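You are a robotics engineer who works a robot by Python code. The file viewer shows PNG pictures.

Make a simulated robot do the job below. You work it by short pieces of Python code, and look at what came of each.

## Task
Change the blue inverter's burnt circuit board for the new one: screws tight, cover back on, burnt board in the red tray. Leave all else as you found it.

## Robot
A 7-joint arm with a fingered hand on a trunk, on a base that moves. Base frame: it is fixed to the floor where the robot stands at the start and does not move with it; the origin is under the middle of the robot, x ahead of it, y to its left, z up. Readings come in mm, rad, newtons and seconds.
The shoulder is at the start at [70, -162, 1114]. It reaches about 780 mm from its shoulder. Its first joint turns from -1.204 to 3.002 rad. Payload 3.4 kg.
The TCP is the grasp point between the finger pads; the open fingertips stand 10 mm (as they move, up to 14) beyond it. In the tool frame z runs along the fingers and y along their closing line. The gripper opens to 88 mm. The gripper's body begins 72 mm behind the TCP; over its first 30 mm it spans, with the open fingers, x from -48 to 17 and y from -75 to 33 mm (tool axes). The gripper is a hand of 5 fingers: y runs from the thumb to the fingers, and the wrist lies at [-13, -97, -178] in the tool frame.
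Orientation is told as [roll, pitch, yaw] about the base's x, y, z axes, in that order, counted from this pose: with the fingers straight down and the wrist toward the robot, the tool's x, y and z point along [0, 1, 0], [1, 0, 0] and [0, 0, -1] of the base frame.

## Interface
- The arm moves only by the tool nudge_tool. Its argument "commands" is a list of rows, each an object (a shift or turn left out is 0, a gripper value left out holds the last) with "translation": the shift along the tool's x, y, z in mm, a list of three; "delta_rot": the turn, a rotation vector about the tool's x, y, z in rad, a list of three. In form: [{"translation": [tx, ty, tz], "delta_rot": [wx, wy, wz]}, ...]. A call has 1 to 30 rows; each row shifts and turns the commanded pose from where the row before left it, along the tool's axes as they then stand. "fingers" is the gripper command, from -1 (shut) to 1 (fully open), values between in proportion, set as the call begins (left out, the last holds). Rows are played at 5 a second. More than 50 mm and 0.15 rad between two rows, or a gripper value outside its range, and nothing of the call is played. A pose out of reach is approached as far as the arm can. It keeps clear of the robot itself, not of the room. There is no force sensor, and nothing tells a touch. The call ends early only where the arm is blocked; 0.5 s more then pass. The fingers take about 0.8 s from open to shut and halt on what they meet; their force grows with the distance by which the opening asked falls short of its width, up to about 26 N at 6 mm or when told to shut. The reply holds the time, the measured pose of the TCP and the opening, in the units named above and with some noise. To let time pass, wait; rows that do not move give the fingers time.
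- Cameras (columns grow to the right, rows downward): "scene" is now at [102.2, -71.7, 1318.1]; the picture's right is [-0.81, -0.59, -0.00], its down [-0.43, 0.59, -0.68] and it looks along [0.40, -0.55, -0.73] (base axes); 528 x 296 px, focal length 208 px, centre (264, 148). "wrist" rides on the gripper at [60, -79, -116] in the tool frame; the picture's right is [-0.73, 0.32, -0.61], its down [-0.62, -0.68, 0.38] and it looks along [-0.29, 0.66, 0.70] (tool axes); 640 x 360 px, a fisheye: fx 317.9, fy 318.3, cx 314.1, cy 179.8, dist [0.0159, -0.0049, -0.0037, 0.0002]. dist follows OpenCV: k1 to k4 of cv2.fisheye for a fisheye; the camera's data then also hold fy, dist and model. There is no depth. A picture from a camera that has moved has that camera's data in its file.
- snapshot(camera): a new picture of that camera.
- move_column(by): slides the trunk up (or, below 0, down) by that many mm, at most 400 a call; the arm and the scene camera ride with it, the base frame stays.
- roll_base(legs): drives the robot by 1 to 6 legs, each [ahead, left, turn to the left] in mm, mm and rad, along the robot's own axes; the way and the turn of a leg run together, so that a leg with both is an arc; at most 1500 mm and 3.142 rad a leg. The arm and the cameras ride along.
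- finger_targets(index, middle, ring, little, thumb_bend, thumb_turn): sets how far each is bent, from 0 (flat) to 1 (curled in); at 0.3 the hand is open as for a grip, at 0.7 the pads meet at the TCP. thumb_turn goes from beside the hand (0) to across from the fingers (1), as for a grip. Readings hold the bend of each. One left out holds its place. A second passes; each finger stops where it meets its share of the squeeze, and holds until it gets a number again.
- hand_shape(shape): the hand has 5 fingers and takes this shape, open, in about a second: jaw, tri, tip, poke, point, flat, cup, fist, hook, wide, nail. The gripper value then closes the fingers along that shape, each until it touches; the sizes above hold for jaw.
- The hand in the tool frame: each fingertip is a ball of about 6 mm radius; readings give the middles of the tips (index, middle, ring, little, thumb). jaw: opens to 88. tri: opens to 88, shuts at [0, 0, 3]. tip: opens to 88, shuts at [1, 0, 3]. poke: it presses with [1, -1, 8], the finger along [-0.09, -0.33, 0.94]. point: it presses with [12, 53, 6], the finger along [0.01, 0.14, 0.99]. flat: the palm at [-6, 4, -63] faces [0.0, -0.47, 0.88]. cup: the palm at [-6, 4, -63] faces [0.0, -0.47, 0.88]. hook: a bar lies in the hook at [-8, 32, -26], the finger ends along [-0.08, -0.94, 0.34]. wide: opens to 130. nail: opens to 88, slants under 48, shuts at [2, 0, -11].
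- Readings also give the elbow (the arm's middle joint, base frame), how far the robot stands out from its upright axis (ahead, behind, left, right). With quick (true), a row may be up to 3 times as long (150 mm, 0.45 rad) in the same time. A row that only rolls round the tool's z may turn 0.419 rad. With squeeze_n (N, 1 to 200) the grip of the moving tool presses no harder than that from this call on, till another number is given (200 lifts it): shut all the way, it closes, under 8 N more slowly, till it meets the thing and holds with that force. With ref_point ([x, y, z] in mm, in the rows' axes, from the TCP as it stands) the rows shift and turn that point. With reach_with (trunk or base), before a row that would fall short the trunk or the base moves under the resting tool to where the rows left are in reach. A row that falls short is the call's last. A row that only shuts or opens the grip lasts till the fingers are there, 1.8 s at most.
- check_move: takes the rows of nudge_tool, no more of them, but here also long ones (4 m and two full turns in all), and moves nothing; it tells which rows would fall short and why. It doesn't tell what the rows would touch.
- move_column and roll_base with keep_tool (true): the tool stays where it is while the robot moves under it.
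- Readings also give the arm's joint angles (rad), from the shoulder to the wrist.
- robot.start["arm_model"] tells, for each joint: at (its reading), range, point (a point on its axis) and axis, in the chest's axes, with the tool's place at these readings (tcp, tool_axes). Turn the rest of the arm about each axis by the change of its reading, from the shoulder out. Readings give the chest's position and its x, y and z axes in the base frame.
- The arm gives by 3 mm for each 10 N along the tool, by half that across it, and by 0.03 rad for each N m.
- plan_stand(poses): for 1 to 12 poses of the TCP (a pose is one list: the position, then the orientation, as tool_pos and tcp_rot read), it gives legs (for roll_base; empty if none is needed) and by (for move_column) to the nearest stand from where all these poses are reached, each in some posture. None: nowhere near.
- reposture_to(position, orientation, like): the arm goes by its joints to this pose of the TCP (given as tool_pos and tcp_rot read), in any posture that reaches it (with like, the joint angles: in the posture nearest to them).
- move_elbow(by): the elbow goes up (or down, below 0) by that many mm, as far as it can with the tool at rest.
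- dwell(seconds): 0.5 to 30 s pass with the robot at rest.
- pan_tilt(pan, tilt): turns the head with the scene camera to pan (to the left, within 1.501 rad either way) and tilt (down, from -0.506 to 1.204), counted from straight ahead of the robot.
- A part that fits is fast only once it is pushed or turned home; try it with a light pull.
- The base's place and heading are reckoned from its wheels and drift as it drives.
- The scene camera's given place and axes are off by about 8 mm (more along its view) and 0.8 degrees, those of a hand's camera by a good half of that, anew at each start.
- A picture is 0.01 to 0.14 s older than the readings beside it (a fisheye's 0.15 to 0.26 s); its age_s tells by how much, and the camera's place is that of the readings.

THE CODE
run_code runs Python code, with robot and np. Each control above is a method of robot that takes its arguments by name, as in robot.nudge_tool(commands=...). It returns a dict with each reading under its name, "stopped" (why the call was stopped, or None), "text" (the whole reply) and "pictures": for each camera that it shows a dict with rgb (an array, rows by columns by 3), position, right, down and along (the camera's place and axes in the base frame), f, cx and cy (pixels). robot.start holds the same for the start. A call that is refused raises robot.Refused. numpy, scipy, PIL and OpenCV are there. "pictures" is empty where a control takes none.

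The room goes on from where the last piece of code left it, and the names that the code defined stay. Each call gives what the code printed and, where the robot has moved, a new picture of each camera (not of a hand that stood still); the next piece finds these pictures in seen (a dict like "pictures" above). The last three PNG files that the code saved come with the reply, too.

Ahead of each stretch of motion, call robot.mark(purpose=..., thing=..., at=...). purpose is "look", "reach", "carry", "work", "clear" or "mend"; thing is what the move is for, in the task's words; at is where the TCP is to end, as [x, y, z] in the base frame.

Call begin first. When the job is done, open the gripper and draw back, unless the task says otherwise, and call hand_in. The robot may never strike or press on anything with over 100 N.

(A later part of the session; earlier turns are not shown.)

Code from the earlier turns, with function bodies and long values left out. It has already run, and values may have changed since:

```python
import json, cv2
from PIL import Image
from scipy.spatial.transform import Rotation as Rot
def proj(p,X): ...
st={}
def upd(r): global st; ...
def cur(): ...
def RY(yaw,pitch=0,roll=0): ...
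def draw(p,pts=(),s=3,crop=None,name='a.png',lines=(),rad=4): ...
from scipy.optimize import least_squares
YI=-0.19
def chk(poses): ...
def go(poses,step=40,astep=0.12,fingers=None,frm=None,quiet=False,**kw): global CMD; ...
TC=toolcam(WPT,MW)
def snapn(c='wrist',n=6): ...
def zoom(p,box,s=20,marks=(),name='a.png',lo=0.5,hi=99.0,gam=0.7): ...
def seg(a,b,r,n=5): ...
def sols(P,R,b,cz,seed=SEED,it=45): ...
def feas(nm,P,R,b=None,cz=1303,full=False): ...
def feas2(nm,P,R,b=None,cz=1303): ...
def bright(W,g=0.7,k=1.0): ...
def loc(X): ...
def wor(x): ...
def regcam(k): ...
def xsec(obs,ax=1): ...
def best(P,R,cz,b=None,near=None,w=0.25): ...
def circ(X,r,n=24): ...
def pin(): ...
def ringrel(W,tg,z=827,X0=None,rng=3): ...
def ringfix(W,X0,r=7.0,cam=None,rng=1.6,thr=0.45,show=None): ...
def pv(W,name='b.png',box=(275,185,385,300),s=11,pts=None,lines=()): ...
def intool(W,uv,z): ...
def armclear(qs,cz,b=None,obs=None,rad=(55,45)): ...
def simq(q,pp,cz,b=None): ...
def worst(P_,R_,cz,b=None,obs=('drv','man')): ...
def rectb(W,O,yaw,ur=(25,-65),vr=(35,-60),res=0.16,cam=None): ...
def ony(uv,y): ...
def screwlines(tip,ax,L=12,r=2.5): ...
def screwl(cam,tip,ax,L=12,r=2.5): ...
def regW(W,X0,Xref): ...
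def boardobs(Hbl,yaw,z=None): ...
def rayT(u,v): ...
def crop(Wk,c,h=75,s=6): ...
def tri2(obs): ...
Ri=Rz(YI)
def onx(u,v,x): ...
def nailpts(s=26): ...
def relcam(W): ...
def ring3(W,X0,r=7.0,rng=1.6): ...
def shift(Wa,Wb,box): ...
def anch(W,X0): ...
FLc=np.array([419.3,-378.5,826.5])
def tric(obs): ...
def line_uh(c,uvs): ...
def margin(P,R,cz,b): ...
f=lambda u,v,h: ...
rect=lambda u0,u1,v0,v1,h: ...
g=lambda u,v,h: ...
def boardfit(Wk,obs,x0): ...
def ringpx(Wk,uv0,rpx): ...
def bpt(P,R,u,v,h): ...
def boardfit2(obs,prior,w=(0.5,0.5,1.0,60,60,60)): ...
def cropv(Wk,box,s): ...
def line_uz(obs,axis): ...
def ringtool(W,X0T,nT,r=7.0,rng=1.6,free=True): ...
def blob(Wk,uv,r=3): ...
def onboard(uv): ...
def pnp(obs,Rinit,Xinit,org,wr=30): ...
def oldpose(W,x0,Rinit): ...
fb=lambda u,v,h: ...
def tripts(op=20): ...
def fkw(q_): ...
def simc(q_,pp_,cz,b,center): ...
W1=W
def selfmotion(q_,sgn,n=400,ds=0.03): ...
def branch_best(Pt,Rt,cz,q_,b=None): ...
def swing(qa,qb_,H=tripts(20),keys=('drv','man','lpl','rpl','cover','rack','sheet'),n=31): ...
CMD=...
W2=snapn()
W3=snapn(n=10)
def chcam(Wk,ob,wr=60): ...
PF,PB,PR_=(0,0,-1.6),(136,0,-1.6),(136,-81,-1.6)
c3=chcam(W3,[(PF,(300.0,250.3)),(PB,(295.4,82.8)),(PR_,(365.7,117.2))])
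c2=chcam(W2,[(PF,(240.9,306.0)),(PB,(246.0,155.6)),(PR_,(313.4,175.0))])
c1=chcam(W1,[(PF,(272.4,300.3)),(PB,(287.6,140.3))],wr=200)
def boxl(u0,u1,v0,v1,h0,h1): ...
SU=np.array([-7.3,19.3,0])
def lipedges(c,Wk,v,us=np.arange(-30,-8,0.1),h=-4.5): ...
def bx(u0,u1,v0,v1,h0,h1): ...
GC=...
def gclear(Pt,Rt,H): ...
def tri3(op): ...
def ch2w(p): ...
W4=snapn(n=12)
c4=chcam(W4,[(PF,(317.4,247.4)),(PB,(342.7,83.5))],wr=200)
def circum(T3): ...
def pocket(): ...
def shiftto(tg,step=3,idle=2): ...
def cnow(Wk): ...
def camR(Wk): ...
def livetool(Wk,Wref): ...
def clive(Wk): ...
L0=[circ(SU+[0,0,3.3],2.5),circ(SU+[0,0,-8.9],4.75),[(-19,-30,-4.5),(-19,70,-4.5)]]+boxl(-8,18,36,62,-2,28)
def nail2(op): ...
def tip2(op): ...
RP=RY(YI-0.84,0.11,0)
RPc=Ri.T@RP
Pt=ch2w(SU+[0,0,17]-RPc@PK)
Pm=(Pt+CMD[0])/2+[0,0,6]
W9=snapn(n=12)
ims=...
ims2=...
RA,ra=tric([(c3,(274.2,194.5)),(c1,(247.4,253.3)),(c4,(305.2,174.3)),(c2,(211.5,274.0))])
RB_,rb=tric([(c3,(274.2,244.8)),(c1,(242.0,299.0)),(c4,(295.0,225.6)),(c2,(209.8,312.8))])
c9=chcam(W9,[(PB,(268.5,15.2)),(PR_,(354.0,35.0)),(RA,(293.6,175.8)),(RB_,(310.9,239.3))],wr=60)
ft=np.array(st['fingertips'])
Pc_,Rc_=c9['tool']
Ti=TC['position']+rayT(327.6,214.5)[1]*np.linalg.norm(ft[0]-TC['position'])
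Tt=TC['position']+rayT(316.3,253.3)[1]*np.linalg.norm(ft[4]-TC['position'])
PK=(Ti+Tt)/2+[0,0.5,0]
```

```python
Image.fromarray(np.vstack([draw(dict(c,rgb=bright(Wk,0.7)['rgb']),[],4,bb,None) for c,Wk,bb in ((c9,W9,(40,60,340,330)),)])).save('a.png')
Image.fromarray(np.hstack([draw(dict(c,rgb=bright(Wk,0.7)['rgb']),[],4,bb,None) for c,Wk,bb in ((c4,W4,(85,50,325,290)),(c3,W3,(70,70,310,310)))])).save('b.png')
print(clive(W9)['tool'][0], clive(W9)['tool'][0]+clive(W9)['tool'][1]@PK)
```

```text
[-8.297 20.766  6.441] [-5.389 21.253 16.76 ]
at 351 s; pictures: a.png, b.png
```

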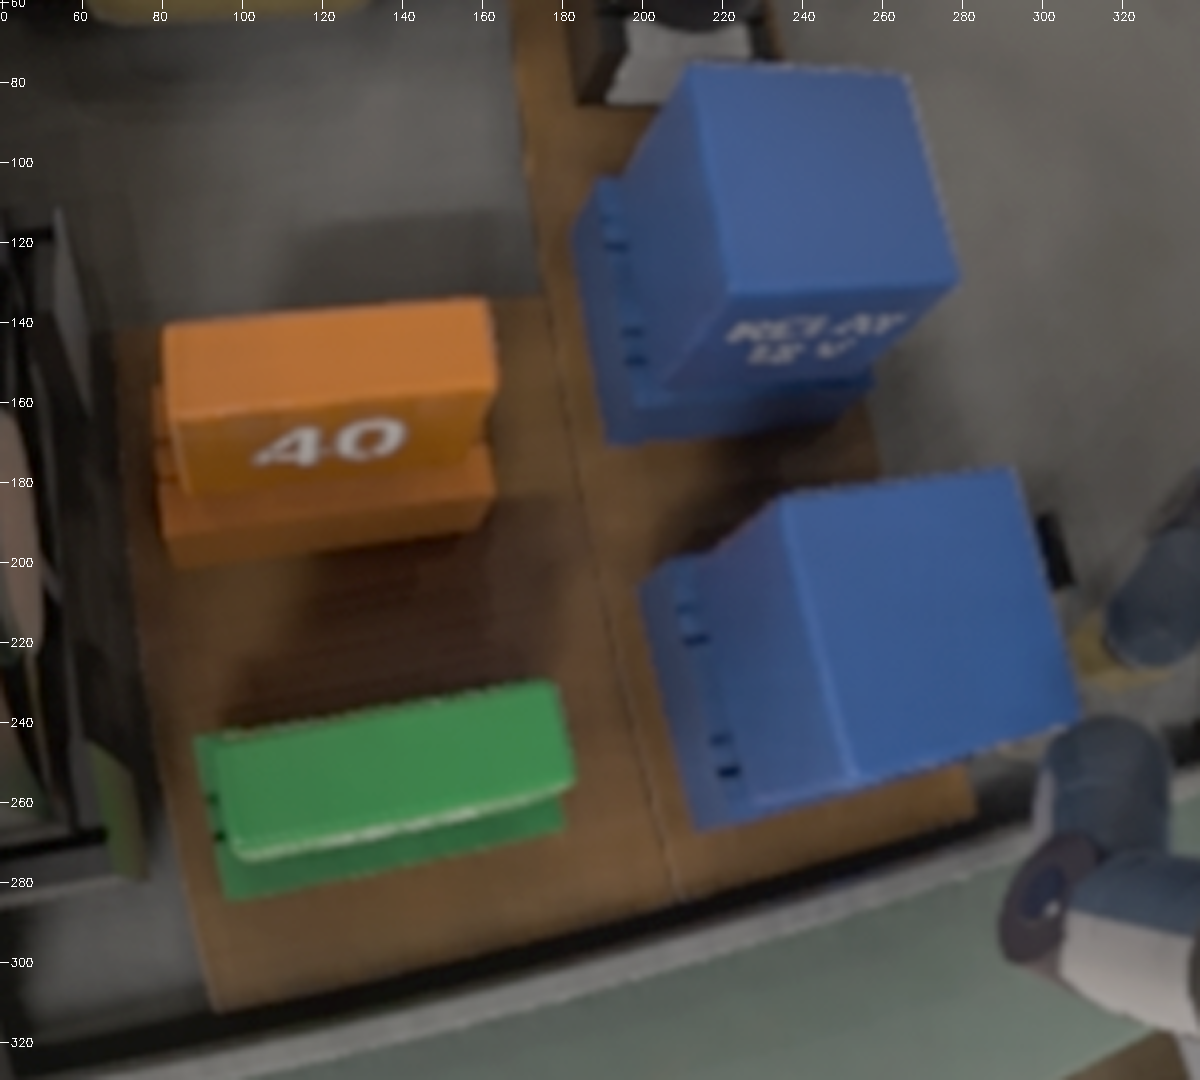

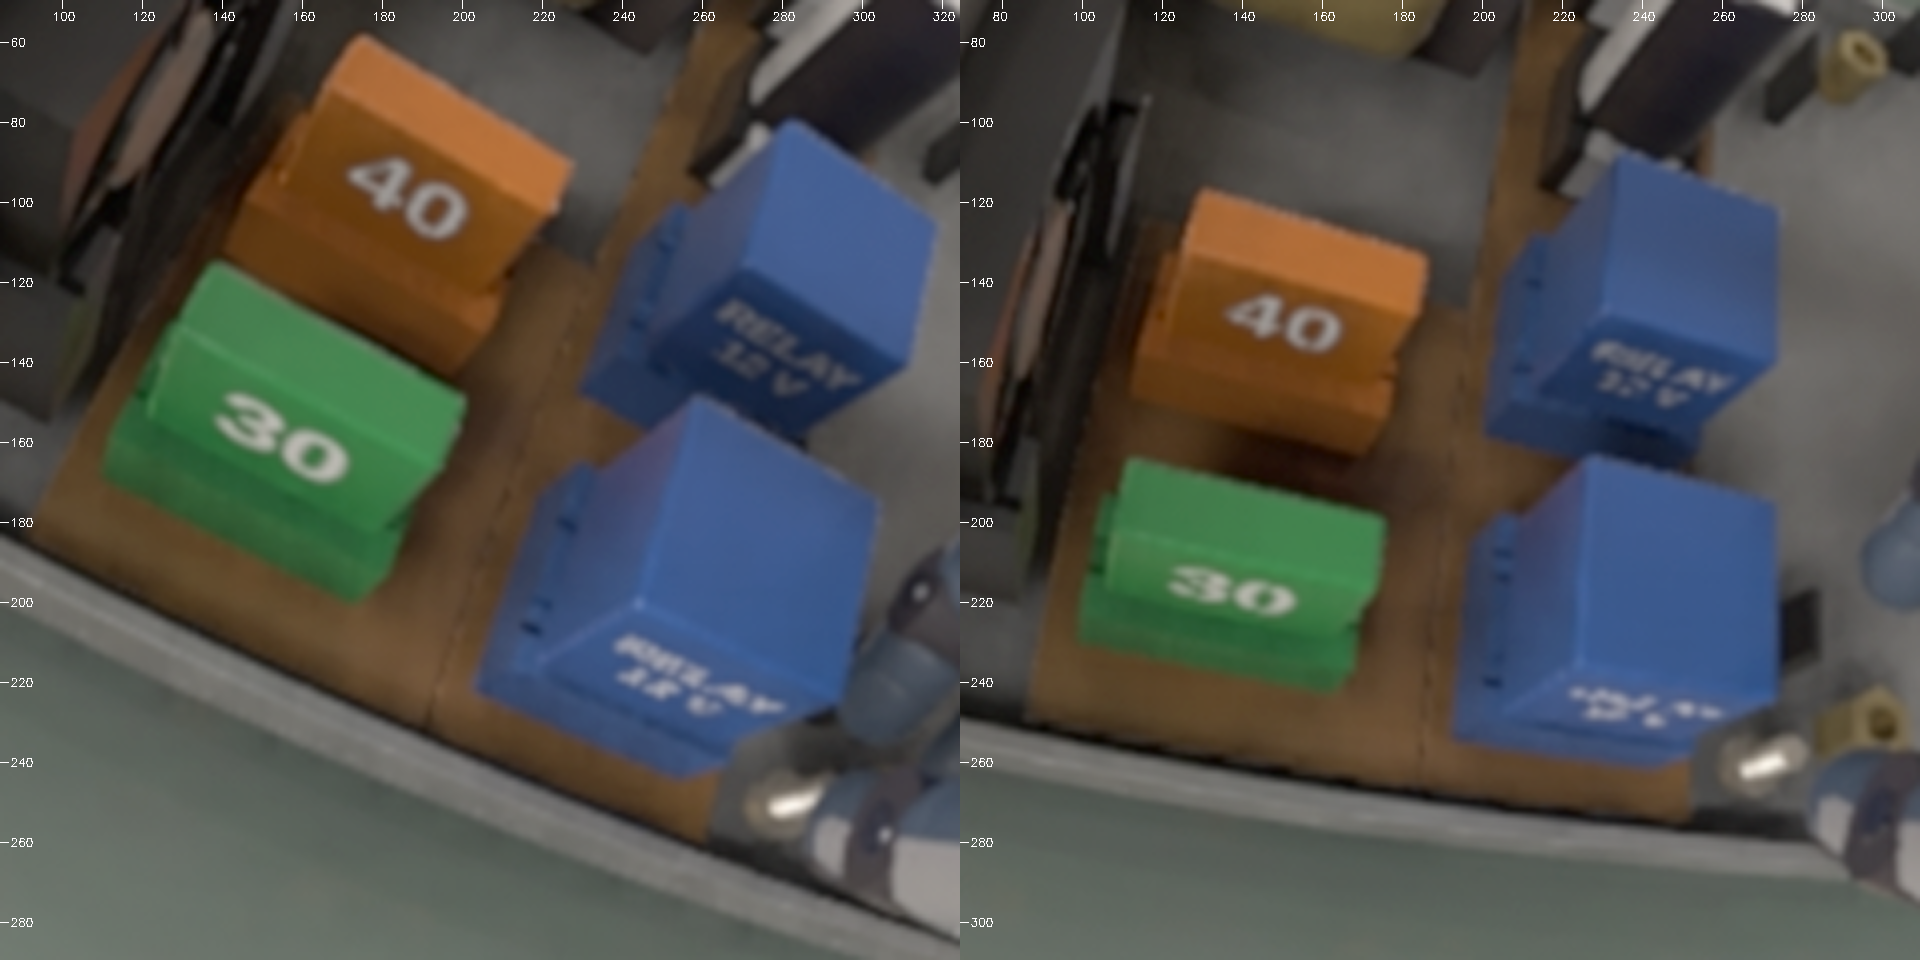

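```python
O9={'oL':(80.1,140.9),'oR':(161.6,133.6),'gR':(178.6,229.4),'r2L':(210.6,75.1),'r2R':(266.9,78.1),'r2N':(280.1,129.1),'r1L':(234.6,182.6),'wL':(93.6,312.9),'wR':(283.9,262.6),'sk':(213.9,267.6),'RA':(293.6,175.8),'RB':(310.9,239.3),'BL':(268.5,15.2),'BR':(354.0,35.0),'hd':(295.8,240.8),'gN':(308,205.2),'gF':(303.2,187.3)}
O4={'oL':(174.1,57.4),'oR':(228.6,89.9),'gR':(201.4,149.1),'r2L':(281.9,78.6),'r2R':(319.4,105.6),'r2N':(311.9,141.4),'r1L':(258.4,147.9),'wL':(91.1,183.6),'wR':(260.4,260.4),'sk':(203.1,222.1),'RA':(305.2,174.3),'RB':(295.0,225.6),'BL':(342.7,83.5),'FL':(317.4,247.4),'hd':(279.3,250.6)}
O3={'oL':(129.9,115.9),'oR':(186.6,133.6),'gR':(176.1,198.9),'r2L':(234.6,107.1),'r2R':(274.1,121.6),'r2N':(274.1,159.6),'r1L':(226.4,182.9),'wL':(86.1,249.4),'wR':(251.9,274.9),'sk':(192.6,254.1),'RA':(274.2,194.5),'RB':(274.2,244.8),'FL':(300.0,250.3),'BL':(295.4,82.8),'BR':(365.7,117.2),'hd':(267,261),'tip':(277.6,257.7),'gF':(284.3,216.7),'gN':(284.5,234.5)}
O2={'FL':(240.9,306.0),'BL':(246.0,155.6),'BR':(313.4,175.0),'RA':(211.5,274.0),'RB':(209.8,312.8),'hd':(215.3,314.5),'tip':(220.3,313.3),'gN':(226.8,295.5)}
O1={'FL':(272.4,300.3),'BL':(287.6,140.3),'RA':(247.4,253.3),'RB':(242.0,299.0),'hd':(241.5,306.5),'tip':(249,305.6),'gF':(259.3,269.7),'gN':(258.3,285.5)}
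cams=[c1,c2,c3,c4,c9]; OBS=[O1,O2,O3,O4,O9]; FIX={'FL':np.array(PF,float),'BL':np.array(PB,float),'BR':np.array(PR_,float)}
free=[k for k in list(O9)+['tip'] if k not in FIX]
X0=np.array([tric([(c,o[k]) for c,o in zip(cams,OBS) if k in o])[0] for k in free])
def mkcam(c,x):
    Pc,Rc=c['tool']; Rc=Rot.from_rotvec(x[3:]).as_matrix()@Rc; Pc=Pc+x[:3]; d=dict(c); d['position']=Pc+Rc@TC['position']
    for k in ('right','down','along'): d[k]=Rc@TC[k]
    d['tool']=(Pc,Rc); return d
def bres(x):
    pts=dict(FIX); pts.update(dict(zip(free,x[30:].reshape(-1,3)))); out=[]
    for i,(c,o) in enumerate(zip(cams,OBS)):
        d=mkcam(c,x[6*i:6*i+6]); out+=[proj(d,pts[k])-uv for k,uv in o.items()]+[x[6*i+3:6*i+6]*30,x[6*i:6*i+3]*0.05]
    return np.concatenate(out)
s=least_squares(bres,np.r_[np.zeros(30),X0.ravel()],loss='soft_l1',f_scale=0.5); print(np.abs(s.fun).mean())
PTS=dict(FIX); PTS.update(dict(zip(free,s.x[30:].reshape(-1,3)))); print({k:PTS[k].round(1).tolist() for k in ('hd','tip','gN','gF','RA','RB','wR','sk')})
c9b=mkcam(c9,s.x[24:30]); c4b=mkcam(c4,s.x[18:24]); print((c9b['tool'][0]+c9b['tool'][1]@PK).round(2),s.x[18:30].round(3))
```

```text
0.18407140669074162
{'hd': [-7.0, 18.6, -9.9], 'tip': [-7.0, 18.7, 2.0], 'gN': [7.7, 13.1, 1.3], 'gF': [17.1, 15.8, 5.4], 'RA': [18.0, 36.4, 28.8], 'RB': [-8.0, 36.6, 28.9], 'wR': [-16.0, 28.4, -10.7], 'sk': [-9.1, 64.6, -9.3]}
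[-6.59 20.82 16.64] [-0.375  0.797  1.3    0.002  0.006 -0.003  0.082 -0.843 -1.236 -0.001 -0.005  0.003]
at 351 s; pictures: none, as the robot has not moved
```

```python
SU=np.array([-7.0,18.65,0]); GC['guide']=bx(7.5,18,13.3,16.5,-12,3.0); GC['sock']=bx(-9.5,20.5,34,65,-9,1)
# lip height in the refitted cameras
cs=[mkcam(c,s.x[6*i:6*i+6]) for i,c in enumerate(cams)]
for h in (-3.5,-4.5,-5.5,-6.5):
    print(h,[round(np.mean([lipedges(c,Wk,v,h=h)[0] for v in (45,60,75)]),2) for c,Wk in zip(cs,(W1,W2,W3,W4,W9))],[c['position'][0].round() for c in cs])
def lowest(Rt,H,pk,off=(0,0)):
    for hb in np.arange(3,-7,-0.1):
        d=gclear(SU+[off[0],off[1],hb]-Rt@pk,Rt,H)
        if min(d.values())<-0.1: return round(hb,1),min(d,key=d.get)
    return -7,''
Hn=np.array(seg(Ti,Ti+[1.5,12,-13],5.5,12)+seg(Tt,Tt+[0,-19,-6],6.6,15))
Ht=np.array(seg((1.5,9.7,3.5),(3,17.7,-14),5.5,12)+seg((0.5,-10.8,2.6),(0,-20.8,-14),6.6,12))
for nm,H,pk in (('nail',Hn,PK),('tip',Ht,np.array([1,0,3.]))):
    for pt in (0.0,0.11,0.2,0.3):
        print(nm,pt,[(round(psi,2),)+lowest(RY(psi,pt,0),H,pk) for psi in (-0.75,-0.84,-0.92,-1.0)])
```

```text
-3.5 [np.float64(-18.8), np.float64(-18.57), np.float64(-19.0), np.float64(-19.2), np.float64(-19.33)] [np.float64(-35.0), np.float64(-17.0), np.float64(-46.0), np.float64(-59.0), np.float64(-7.0)]
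-4.5 [np.float64(-18.7), np.float64(-18.63), np.float64(-18.8), np.float64(-18.9), np.float64(-19.43)] [np.float64(-35.0), np.float64(-17.0), np.float64(-46.0), np.float64(-59.0), np.float64(-7.0)]
-5.5 [np.float64(-18.63), np.float64(-18.63), np.float64(-18.63), np.float64(-18.6), np.float64(-19.5)] [np.float64(-35.0), np.float64(-17.0), np.float64(-46.0), np.float64(-59.0), np.float64(-7.0)]
-6.5 [np.float64(-18.5), np.float64(-18.63), np.float64(-18.5), np.float64(-18.3), np.float64(-19.6)] [np.float64(-35.0), np.float64(-17.0), np.float64(-46.0), np.float64(-59.0), np.float64(-7.0)]
nail 0.0 [(-0.75, np.float64(2.1), 'guide'), (-0.84, np.float64(0.3), 'lip'), (-0.92, np.float64(0.3), 'post'), (-1.0, np.float64(1.1), 'post')]
nail 0.11 [(-0.75, np.float64(3.0), 'guide'), (-0.84, np.float64(0.5), 'post'), (-0.92, np.float64(1.6), 'post'), (-1.0, np.float64(2.4), 'post')]
nail 0.2 [(-0.75, np.float64(3.0), 'guide'), (-0.84, np.float64(1.6), 'post'), (-0.92, np.float64(2.7), 'post'), (-1.0, np.float64(3.0), 'post')]
nail 0.3 [(-0.75, np.float64(3.0), 'guide'), (-0.84, np.float64(2.9), 'post'), (-0.92, np.float64(3.0), 'post'), (-1.0, np.float64(3.0), 'post')]
tip 0.0 [(-0.75, np.float64(0.4), 'lip'), (-0.84, np.float64(-0.2), 'lip'), (-0.92, np.float64(-0.9), 'lip'), (-1.0, np.float64(-0.2), 'post')]
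tip 0.11 [(-0.75, np.float64(0.4), 'guide'), (-0.84, np.float64(-1.4), 'lip'), (-0.92, np.float64(-0.1), 'post'), (-1.0, np.float64(1.1), 'post')]
tip 0.2 [(-0.75, np.float64(1.8), 'guide'), (-0.84, np.float64(-0.6), 'post'), (-0.92, np.float64(0.9), 'post'), (-1.0, np.float64(1.9), 'post')]
tip 0.3 [(-0.75, np.float64(3.0), 'guide'), (-0.84, np.float64(0.6), 'post'), (-0.92, np.float64(2.0), 'post'), (-1.0, np.float64(2.8), 'post')]
at 351 s; pictures: none, as the robot has not moved
```

```python
pn=c9b['tool'][0]+c9b['tool'][1]@PK
Pn=CMD[0]+Ri@(SU+[0,0,7.5]-pn)
r=go([(Pn,RP,3),(Pn,RP),(Pn,RP),(Pn,RP)],quiet=True,squeeze_n=4)
W10=snapn(n=12)
def track(Wa,ca,Oa,Wb,cb0,keys,hw=7):
    """follow known points from one picture to the next and refit the camera"""
    A=Wa['f32'].astype(np.float32); B=Wb['f32'].astype(np.float32); ob={}
    for k in keys:
        pa=proj(ca,PTS[k]); pb=proj(cb0,PTS[k])
        if not(12<pb[0]<628 and 12<pb[1]<348): continue
        t=cv2.getRectSubPix(A,(2*hw+1,2*hw+1),tuple(map(float,pa))); im=cv2.getRectSubPix(B,(2*hw+15,2*hw+15),tuple(map(float,pb)))
        t=cv2.resize(t,None,fx=4,fy=4,interpolation=cv2.INTER_CUBIC); im=cv2.resize(im,None,fx=4,fy=4,interpolation=cv2.INTER_CUBIC)
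        m=cv2.matchTemplate(im,t,cv2.TM_CCOEFF_NORMED); j,i=np.unravel_index(m.argmax(),m.shape)
        if m.max()>0.9: ob[k]=pb+np.array([i,j])/4-7
    s_=least_squares(lambda x:np.concatenate([proj(mkcam(cb0,x),PTS[k])-uv for k,uv in ob.items()]+[x[3:]*100,x[:3]*0.1]),np.zeros(6),loss='soft_l1',f_scale=0.4)
    c=mkcam(cb0,s_.x); c['rgb']=bright(Wb,0.55)['rgb']; print(len(ob),'points, residual',np.abs(s_.fun).mean().round(2),s_.x.round(3)); return c
KEYS=['oL','oR','gR','r2L','r2R','r2N','r1L','wL','sk','RA','BL','BR']
c10=track(W9,c9b,O9,W10,mkcam(c9b,np.r_[SU+[0,0,7.5]-pn,0,0,0]),KEYS); pn=c10['tool'][0]+c10['tool'][1]@PK; print(pn.round(2))
L0=[circ(SU+[0,0,2.1],2.5),circ(SU+[0,0,-9.9],4.75),[(-18.7,-30,-5),(-18.7,70,-5)]]+boxl(-8,18,36.5,62,-2,28.8)
draw(c10,st and [c10['tool'][0]+c10['tool'][1]@T_ for T_ in (Ti,Tt)],10,(270,175,370,285),'a.png',L0)
```

```text
10 points, residual 0.13 [ 0.251  0.396 -0.628  0.001 -0.001 -0.   ]
[-6.76 19.03  6.87]
at 352 s; pictures: scene, wrist, a.png
```

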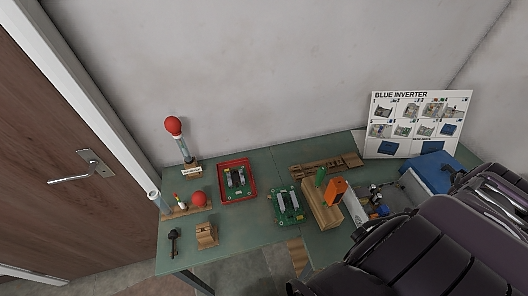

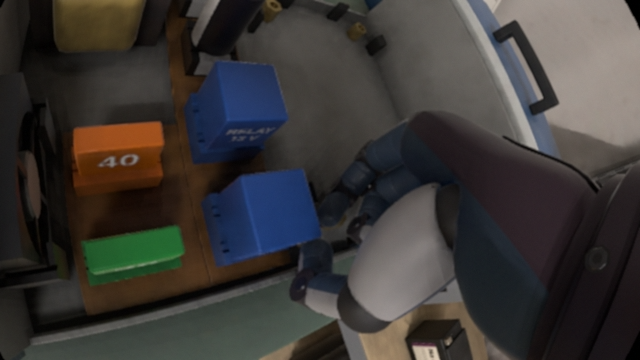

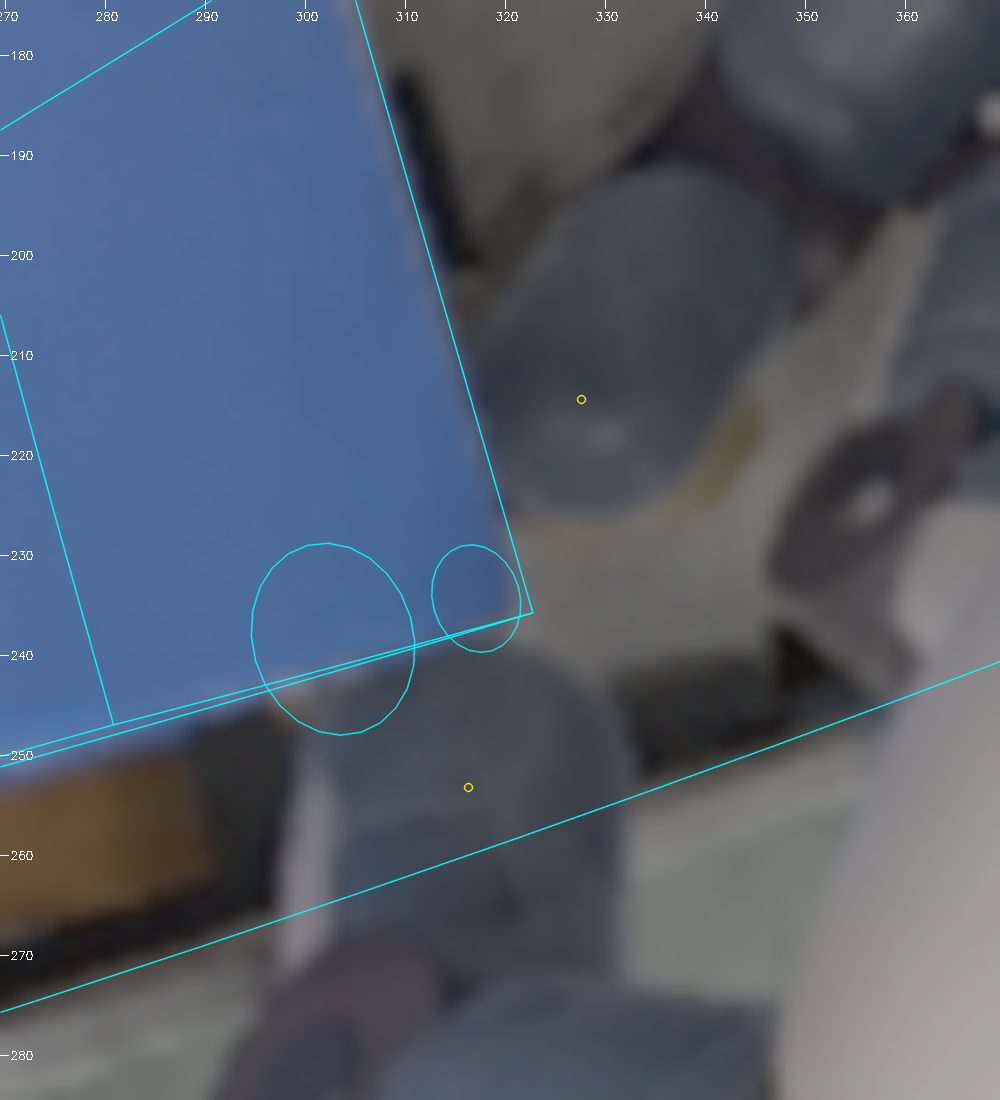

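```python
d=np.array([-0.25,-0.35,-9.0]); Pn=CMD[0]+Ri@d
r=go([(Pn,RP,2),(Pn,RP),(Pn,RP),(Pn,RP)],quiet=True)
W11=snapn(n=12); print(st['fingertips'],st['width'])
c11=track(W10,c10,None,W11,mkcam(c10,np.r_[d,0,0,0]),KEYS); pn=c11['tool'][0]+c11['tool'][1]@PK; print(pn.round(2))
draw(c11,[c11['tool'][0]+c11['tool'][1]@T_ for T_ in (Ti,Tt)],10,(270,175,370,285),'a.png',L0)
```

```text
[[3.8, 8.6, -11.4], [-6.9, -2.5, -39.5], [-20.2, -5.6, -46.5], [-29.9, -5.9, -52.2], [2.4, -10.7, -10.6]] 8.7
8 points, residual 0.19 [ 1.352 -1.639  3.215 -0.007 -0.004 -0.   ]
[-5.7  17.12  1.1 ]
at 354 s; pictures: scene, wrist, a.png
```

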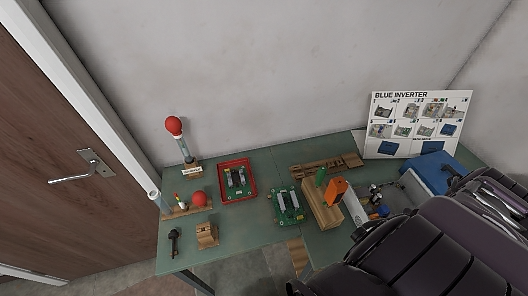

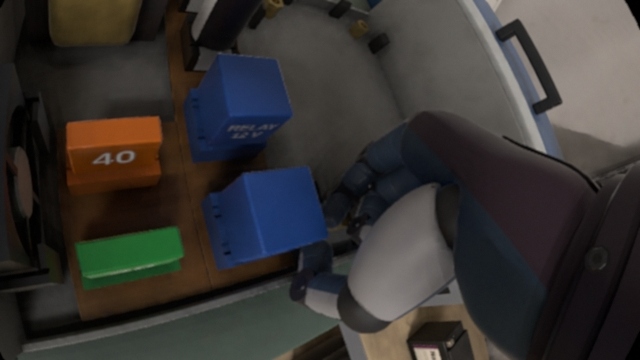

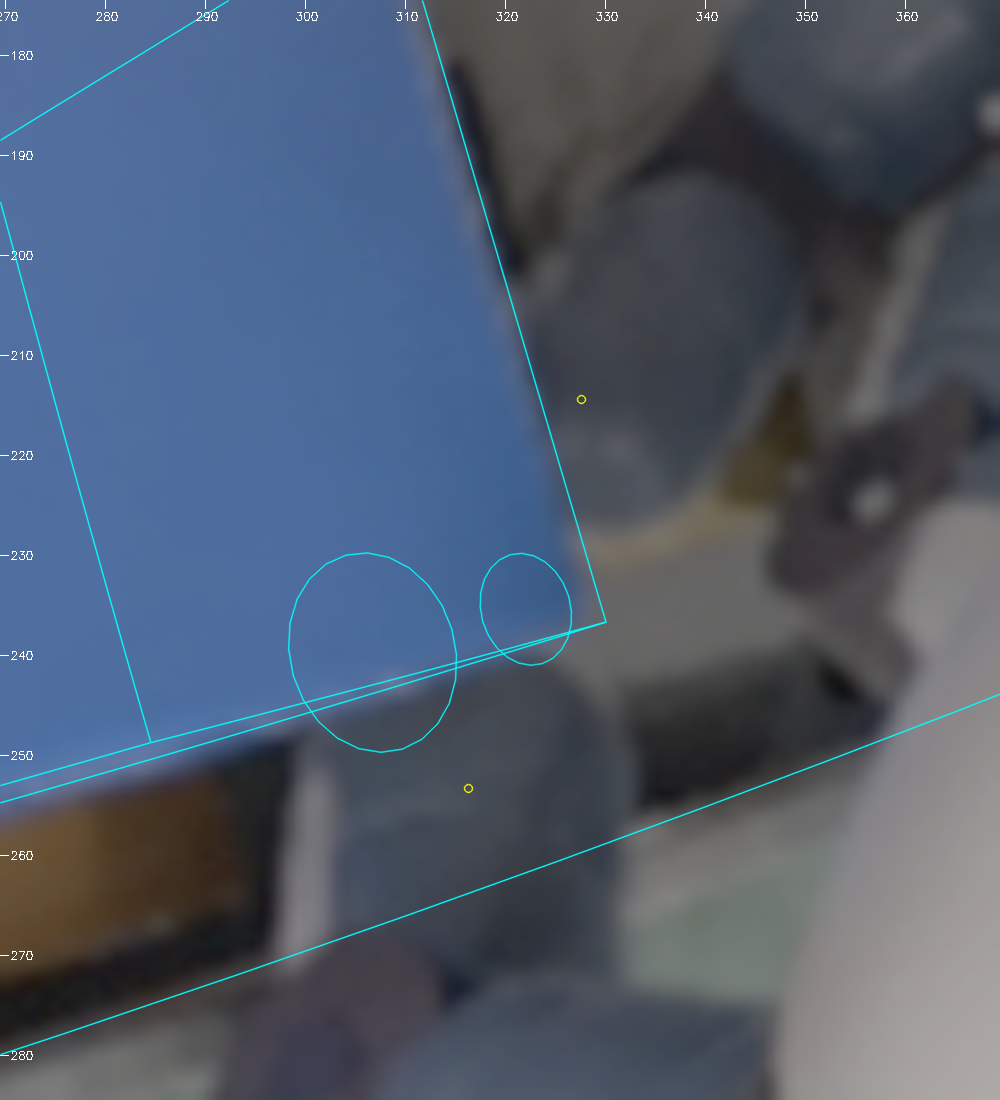

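```python
d=np.array([-1.0,1.1,0]); Pn=CMD[0]+Ri@d
r=go([(Pn,RP,0.8),(Pn,RP),(Pn,RP),(Pn,RP)],quiet=True)
W12=snapn(n=12); print(st['fingertips'],st['width'])
c12=track(W11,c11,None,W12,mkcam(c11,np.r_[d,0,0,0]),KEYS); pn=c12['tool'][0]+c12['tool'][1]@PK; print(pn.round(2))
ft=np.array(st['fingertips']); print([(c12['tool'][0]+c12['tool'][1]@T_).round(1) for T_ in (ft[0],ft[4])])
draw(c12,[c12['tool'][0]+c12['tool'][1]@T_ for T_ in (ft[0],ft[4])],10,(270,175,370,285),'a.png',L0)
```

```text
[[3.5, 10.0, -10.1], [-6.9, -2.5, -39.5], [-20.2, -5.6, -46.5], [-29.9, -5.9, -52.2], [2.4, -10.7, -10.6]] 8.4
11 points, residual 0.14 [ 0.642 -0.137  0.817 -0.002 -0.002  0.   ]
[-6.08 18.1   1.92]
[array([ 1. , 11.7,  0.6]), array([-13.5,  26.3,   3.2])]
at 355 s; pictures: scene, wrist, a.png
```

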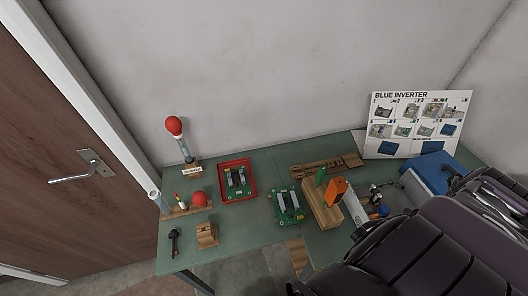

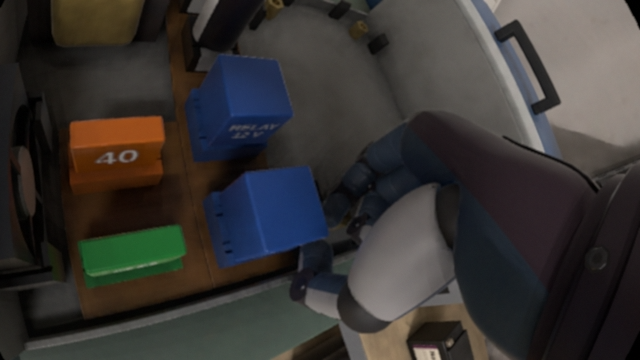

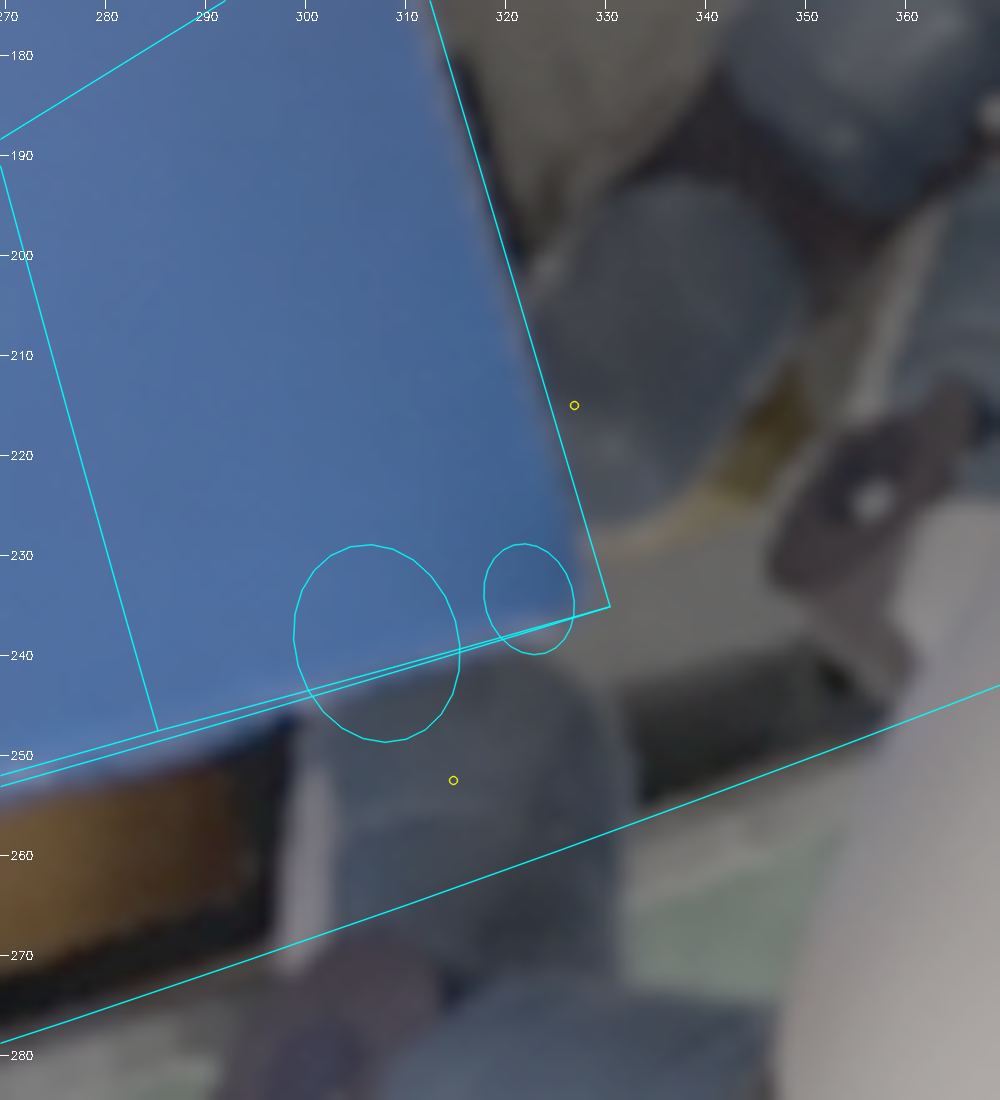

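```python
o,dv=rayT(356.6,224.6)
for xs in (0,-1.5,-3): 
    X=o+dv*(xs-o[0])/dv[0]; Xc=X-[6,0,0]; print(xs,X.round(1),'axis in chassis',(c12['tool'][0]+c12['tool'][1]@Xc).round(1),'to tip',np.linalg.norm(Xc-np.array(st['fingertips'][1])).round(1))
o,dv=rayT(301.0,283.0)
Pc_,Rc_=c12['tool']
draw(c12,[],7,(270,150,420,320),'a.png',[circ(np.array([0,0,-1.6]),5.5),circ(np.array([0,0,-13.6]),5.5),[(-18.7,-30,-5),(-18.7,70,-5)]]+boxl(-16.5,-13,-19,-6,-13,4))
print(Ri.T@(CMD[0]-FLc), Ri.T@(cur()[0]-FLc), Pc_, Rot.from_matrix(CMD[1].T@cur()[1]).as_rotvec())
```

```text
0 [  0.   -0.5 -29.9] axis in chassis [-11.6  11.7  21.5] to tip 9.8
-1.5 [ -1.5   1.4 -27.8] axis in chassis [-11.7   9.4  19.2] to tip 12.3
-3 [ -3.    3.3 -25.8] axis in chassis [-11.7   7.2  16.9] to tip 15.1
[-12.616  16.509 -11.294] [-10.183  15.353  -6.6  ] [-8.963 17.529 -8.401] [-0.01   0.003 -0.003]
at 355 s; pictures: a.png
```

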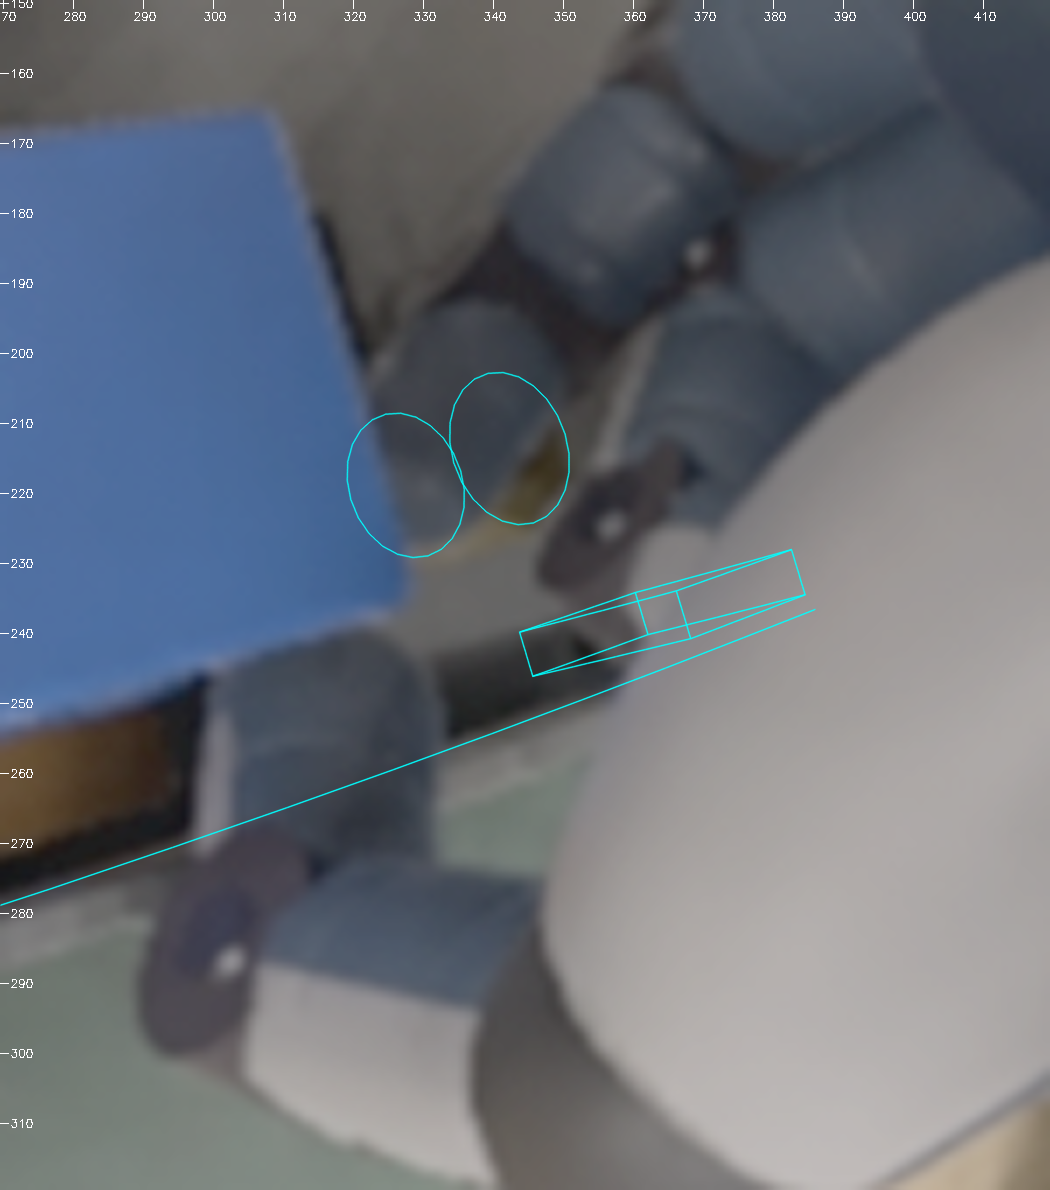

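```python
for c in (c11,c12): print({k:round(v,1) for k,v in gclear(c['tool'][0],c['tool'][1],Hn).items()})
GC['lip']=bx(-22,-18.7,-100,100,-14,-5)
for op in (8.6,6.8,5.0):
    e=(8.6-op)/2; H=np.array(seg(Ti-[0,e,0],Ti+[1.5,12-e,-13],5.5,12)+seg(Tt+[0,e,0],Tt+[0,-19+e,-6],6.6,15))
    for pt in (-0.05,0.03,0.11):
        print(op,pt,[(round(psi,2),)+tuple(map(str,lowest(RY(psi,pt,0),H,PK))) for psi in (-0.76,-0.84,-0.92)])
for op in (8.6,6.8):
    e=(8.6-op)/2; H=Ht.copy(); H[:12,1]-=e; H[12:,1]+=e
    for pt in (0.03,0.11):
        print('tip',op,pt,[(round(psi,2),)+tuple(map(str,lowest(RY(psi,pt,0),H,np.array([1,0,3.])))) for psi in (-0.76,-0.84,-0.92)])
```

```text
{'guide': np.float64(0.9), 'lip': np.float64(2.4), 'sock': np.float64(3.1), 'relay': np.float64(5.0), 'gF': np.float64(16.2), 'post': np.float64(-0.9)}
{'guide': np.float64(0.4), 'lip': np.float64(2.9), 'sock': np.float64(2.9), 'relay': np.float64(4.6), 'gF': np.float64(16.7), 'post': np.float64(0.3)}
8.6 -0.05 [(-0.76, '1.0', 'guide'), (-0.84, '0.5', 'lip'), (-0.92, '0.2', 'lip')]
8.6 0.03 [(-0.76, '2.2', 'guide'), (-0.84, '-0.5', 'lip'), (-0.92, '0.7', 'post')]
8.6 0.11 [(-0.76, '3.0', 'guide'), (-0.84, '0.5', 'post'), (-0.92, '1.6', 'post')]
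6.8 -0.05 [(-0.76, '0.5', 'lip'), (-0.84, '0.3', 'lip'), (-0.92, '-0.1', 'lip')]
6.8 0.03 [(-0.76, '1.6', 'guide'), (-0.84, '-0.8', 'lip'), (-0.92, '-0.4', 'post')]
6.8 0.11 [(-0.76, '2.8', 'guide'), (-0.84, '-0.5', 'post'), (-0.92, '0.7', 'post')]
5.0 -0.05 [(-0.76, '0.3', 'lip'), (-0.84, '-0.0', 'lip'), (-0.92, '-0.3', 'lip')]
5.0 0.03 [(-0.76, '1.0', 'guide'), (-0.84, '-1.0', 'lip'), (-0.92, '-1.4', 'post')]
5.0 0.11 [(-0.76, '2.2', 'guide'), (-0.84, '-1.6', 'post'), (-0.92, '-0.3', 'post')]
tip 8.6 0.03 [(-0.76, '-0.3', 'lip'), (-0.84, '-0.8', 'lip'), (-0.92, '-1.0', 'post')]
tip 8.6 0.11 [(-0.76, '0.1', 'guide'), (-0.84, '-1.7', 'lip'), (-0.92, '-0.1', 'post')]
tip 6.8 0.03 [(-0.76, '-0.8', 'lip'), (-0.84, '-1.3', 'lip'), (-0.92, '-2.0', 'lip')]
tip 6.8 0.11 [(-0.76, '-1.1', 'guide'), (-0.84, '-2.1', 'lip'), (-0.92, '-2.0', 'post')]
at 355 s; pictures: none, as the robot has not moved
```

```python
pc=CMD[0]+CMD[1]@PK          # commanded pinch, about (-8.0,19.75,-2.1) in the chassis
RP=RY(YI-0.84,0.04,0)
p1=pc+Ri@[0.3,-0.3,3.0]; p2=pc+Ri@[0.85,-0.9,4.3]
r=go([(p1-CMD[1]@PK,CMD[1],1.6),(p2-RP@PK,RP),(p2-RP@PK,RP),(p2-RP@PK,RP),(p2-RP@PK,RP)],astep=0.03,quiet=True)
W13=snapn(n=12); print(st['fingertips'],st['width'])
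Rc=Ri.T@RP; cg=mkcam(dict(c12,tool=(SU+[0,0,2.2]-Rc@PK,Rc)),np.zeros(6))
c13=track(W12,c12,None,W13,cg,KEYS); pn=c13['tool'][0]+c13['tool'][1]@PK; print(pn.round(2))
c13=track(W9,c9b,None,W13,c13,KEYS); pn=c13['tool'][0]+c13['tool'][1]@PK; print(pn.round(2))
draw(c13,[c13['tool'][0]+c13['tool'][1]@T_ for T_ in (Ti,Tt)],10,(270,175,370,285),'a.png',L0)
```

```text
[[1.3, 12.2, -9.7], [-6.9, -2.5, -39.5], [-20.2, -5.6, -46.5], [-29.9, -5.9, -52.2], [2.4, -10.7, -10.6]] 9.9
10 points, residual 0.35 [ 0.101  0.157  0.055  0.003  0.002 -0.005]
[-6.88 18.76  2.25]
9 points, residual 0.28 [-0.072  0.134  0.229  0.     0.002 -0.001]
[-6.93 18.89  2.48]
at 357 s; pictures: scene, wrist, a.png
```

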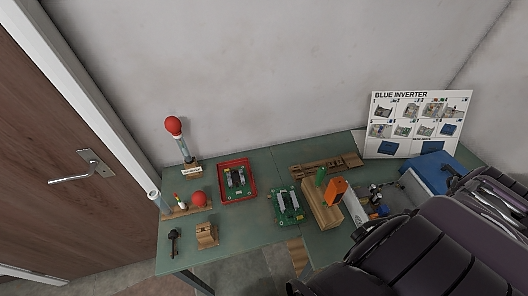

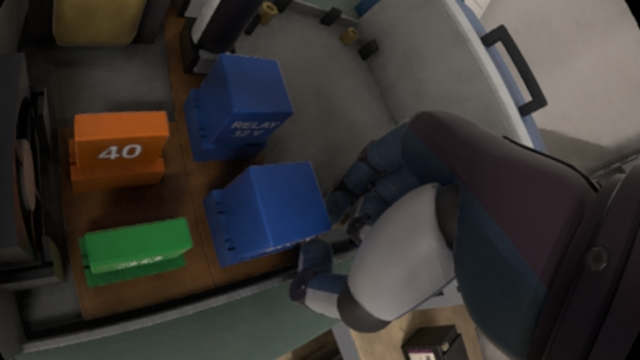

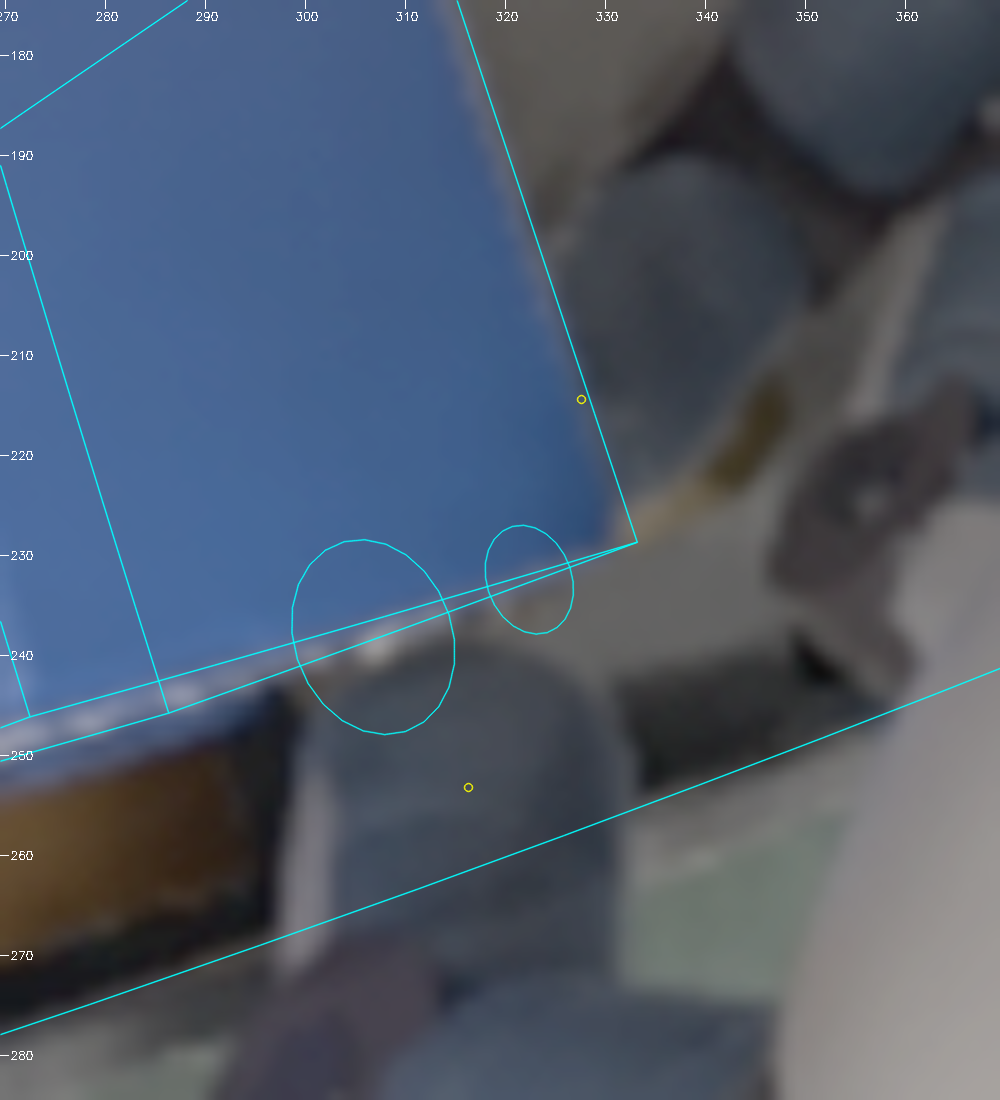

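```python
d=np.array([-0.55,0.35,-3.1]); Pn=CMD[0]+Ri@d
r=go([(Pn,RP,1.1),(Pn,RP),(Pn,RP),(Pn,RP)],quiet=True)
W14=snapn(n=12); print(st['fingertips'],st['width'])
c14=track(W13,c13,None,W14,mkcam(c13,np.r_[d,0,0,0]),KEYS); pn=c14['tool'][0]+c14['tool'][1]@PK; print(pn.round(2))
print(Ri.T@(W14['tcp'][0]-W13['tcp'][0]),Ri.T@(np.array(W14['position'])-W13['position']))
draw(c14,[c14['tool'][0]+c14['tool'][1]@T_ for T_ in (Ti,Tt)],10,(270,175,370,285),'a.png',L0)
```

```text
[[2.0, 11.0, -9.5], [-6.9, -2.5, -39.5], [-20.2, -5.6, -46.5], [-29.9, -5.9, -52.2], [2.4, -10.7, -10.6]] 9.9
11 points, residual 0.18 [ 0.555 -0.993  2.069 -0.004 -0.002 -0.001]
[-6.94 18.29  1.45]
[ 0.136 -0.178 -2.8  ] [-0.533 -0.408 -1.8  ]
at 358 s; pictures: scene, wrist, a.png
```

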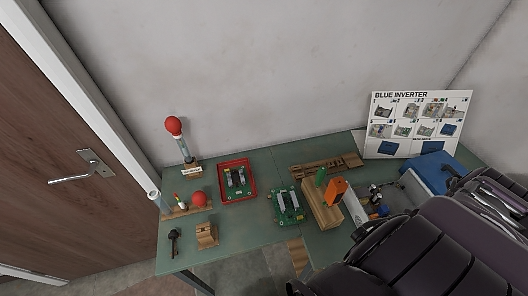

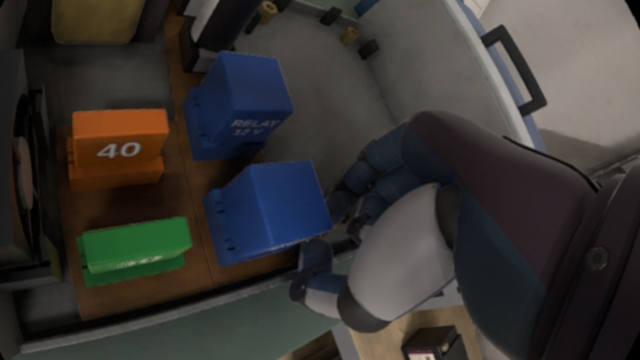

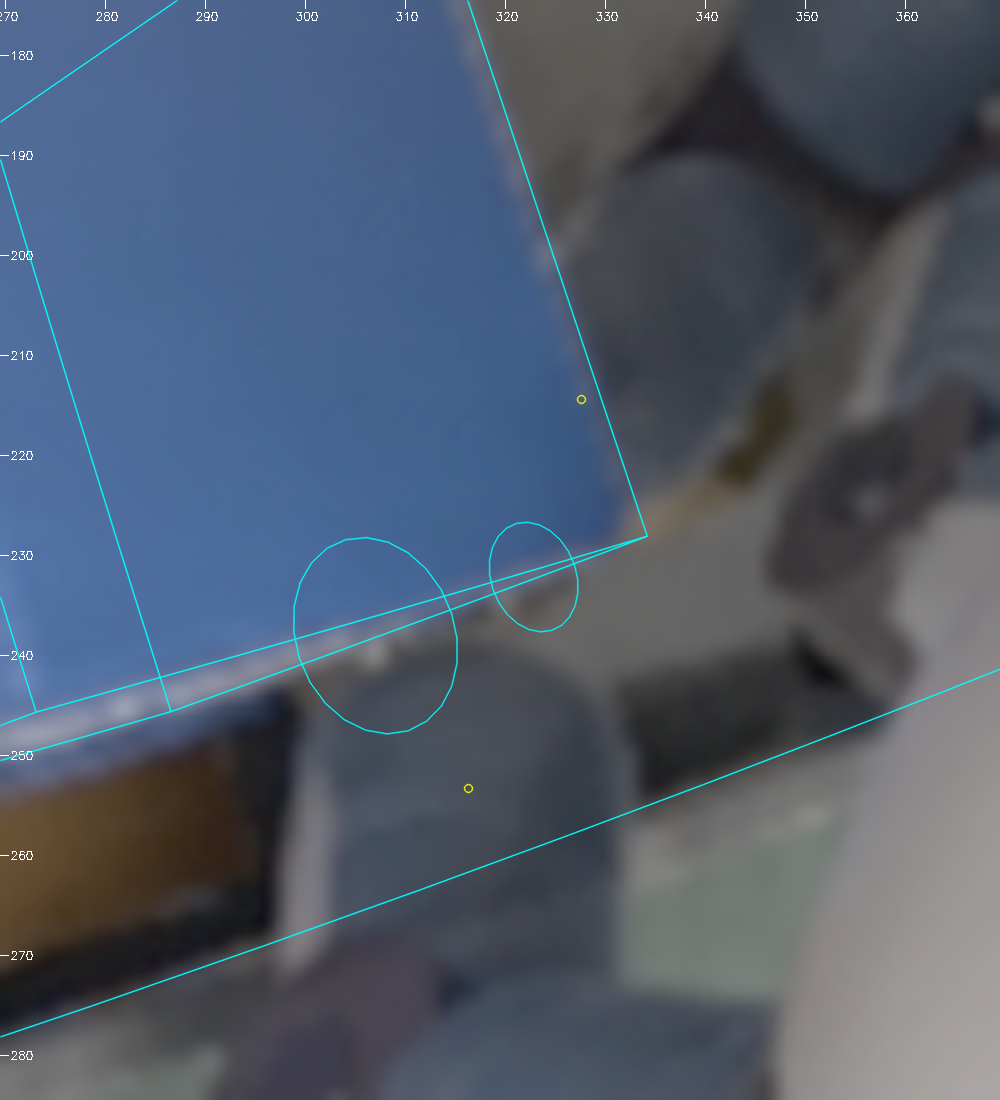

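```python
r=go([(Pn,RP)]*5,quiet=True,fingers=-0.955,squeeze_n=3)
print(st['fingertips'],st['width'],st['time_s']); print([l for l in r['text'].split('\n') if 'grip' in l or 'hold' in l or 'fing' in l][:5])
W15=snapn(n=12)
c15=track(W14,c14,None,W15,c14,KEYS); pn=c15['tool'][0]+c15['tool'][1]@PK; print(pn.round(2))
ft=np.array(st['fingertips'])
draw(c15,[c15['tool'][0]+c15['tool'][1]@T_ for T_ in (ft[0],ft[4])],10,(270,175,370,285),'a.png',L0)
```

```text
[[3.2, 8.7, -11.5], [-6.8, -2.6, -44.3], [-21.5, -4.3, -50.7], [-31.5, -6.0, -56.1], [1.2, -7.7, -12.0]] 4.1 360.4
['fingertips: [[3.2, 8.7, -11.5], [-6.8, -2.6, -44.3], [-21.5, -4.3, -50.7], [-31.5, -6.0, -56.1], [1.2, -7.7, -12.0]]']
11 points, residual 0.1 [-0.084 -0.102 -0.637  0.002  0.001  0.   ]
[-7.02 18.17  0.81]
at 360 s; pictures: scene, wrist, a.png
```

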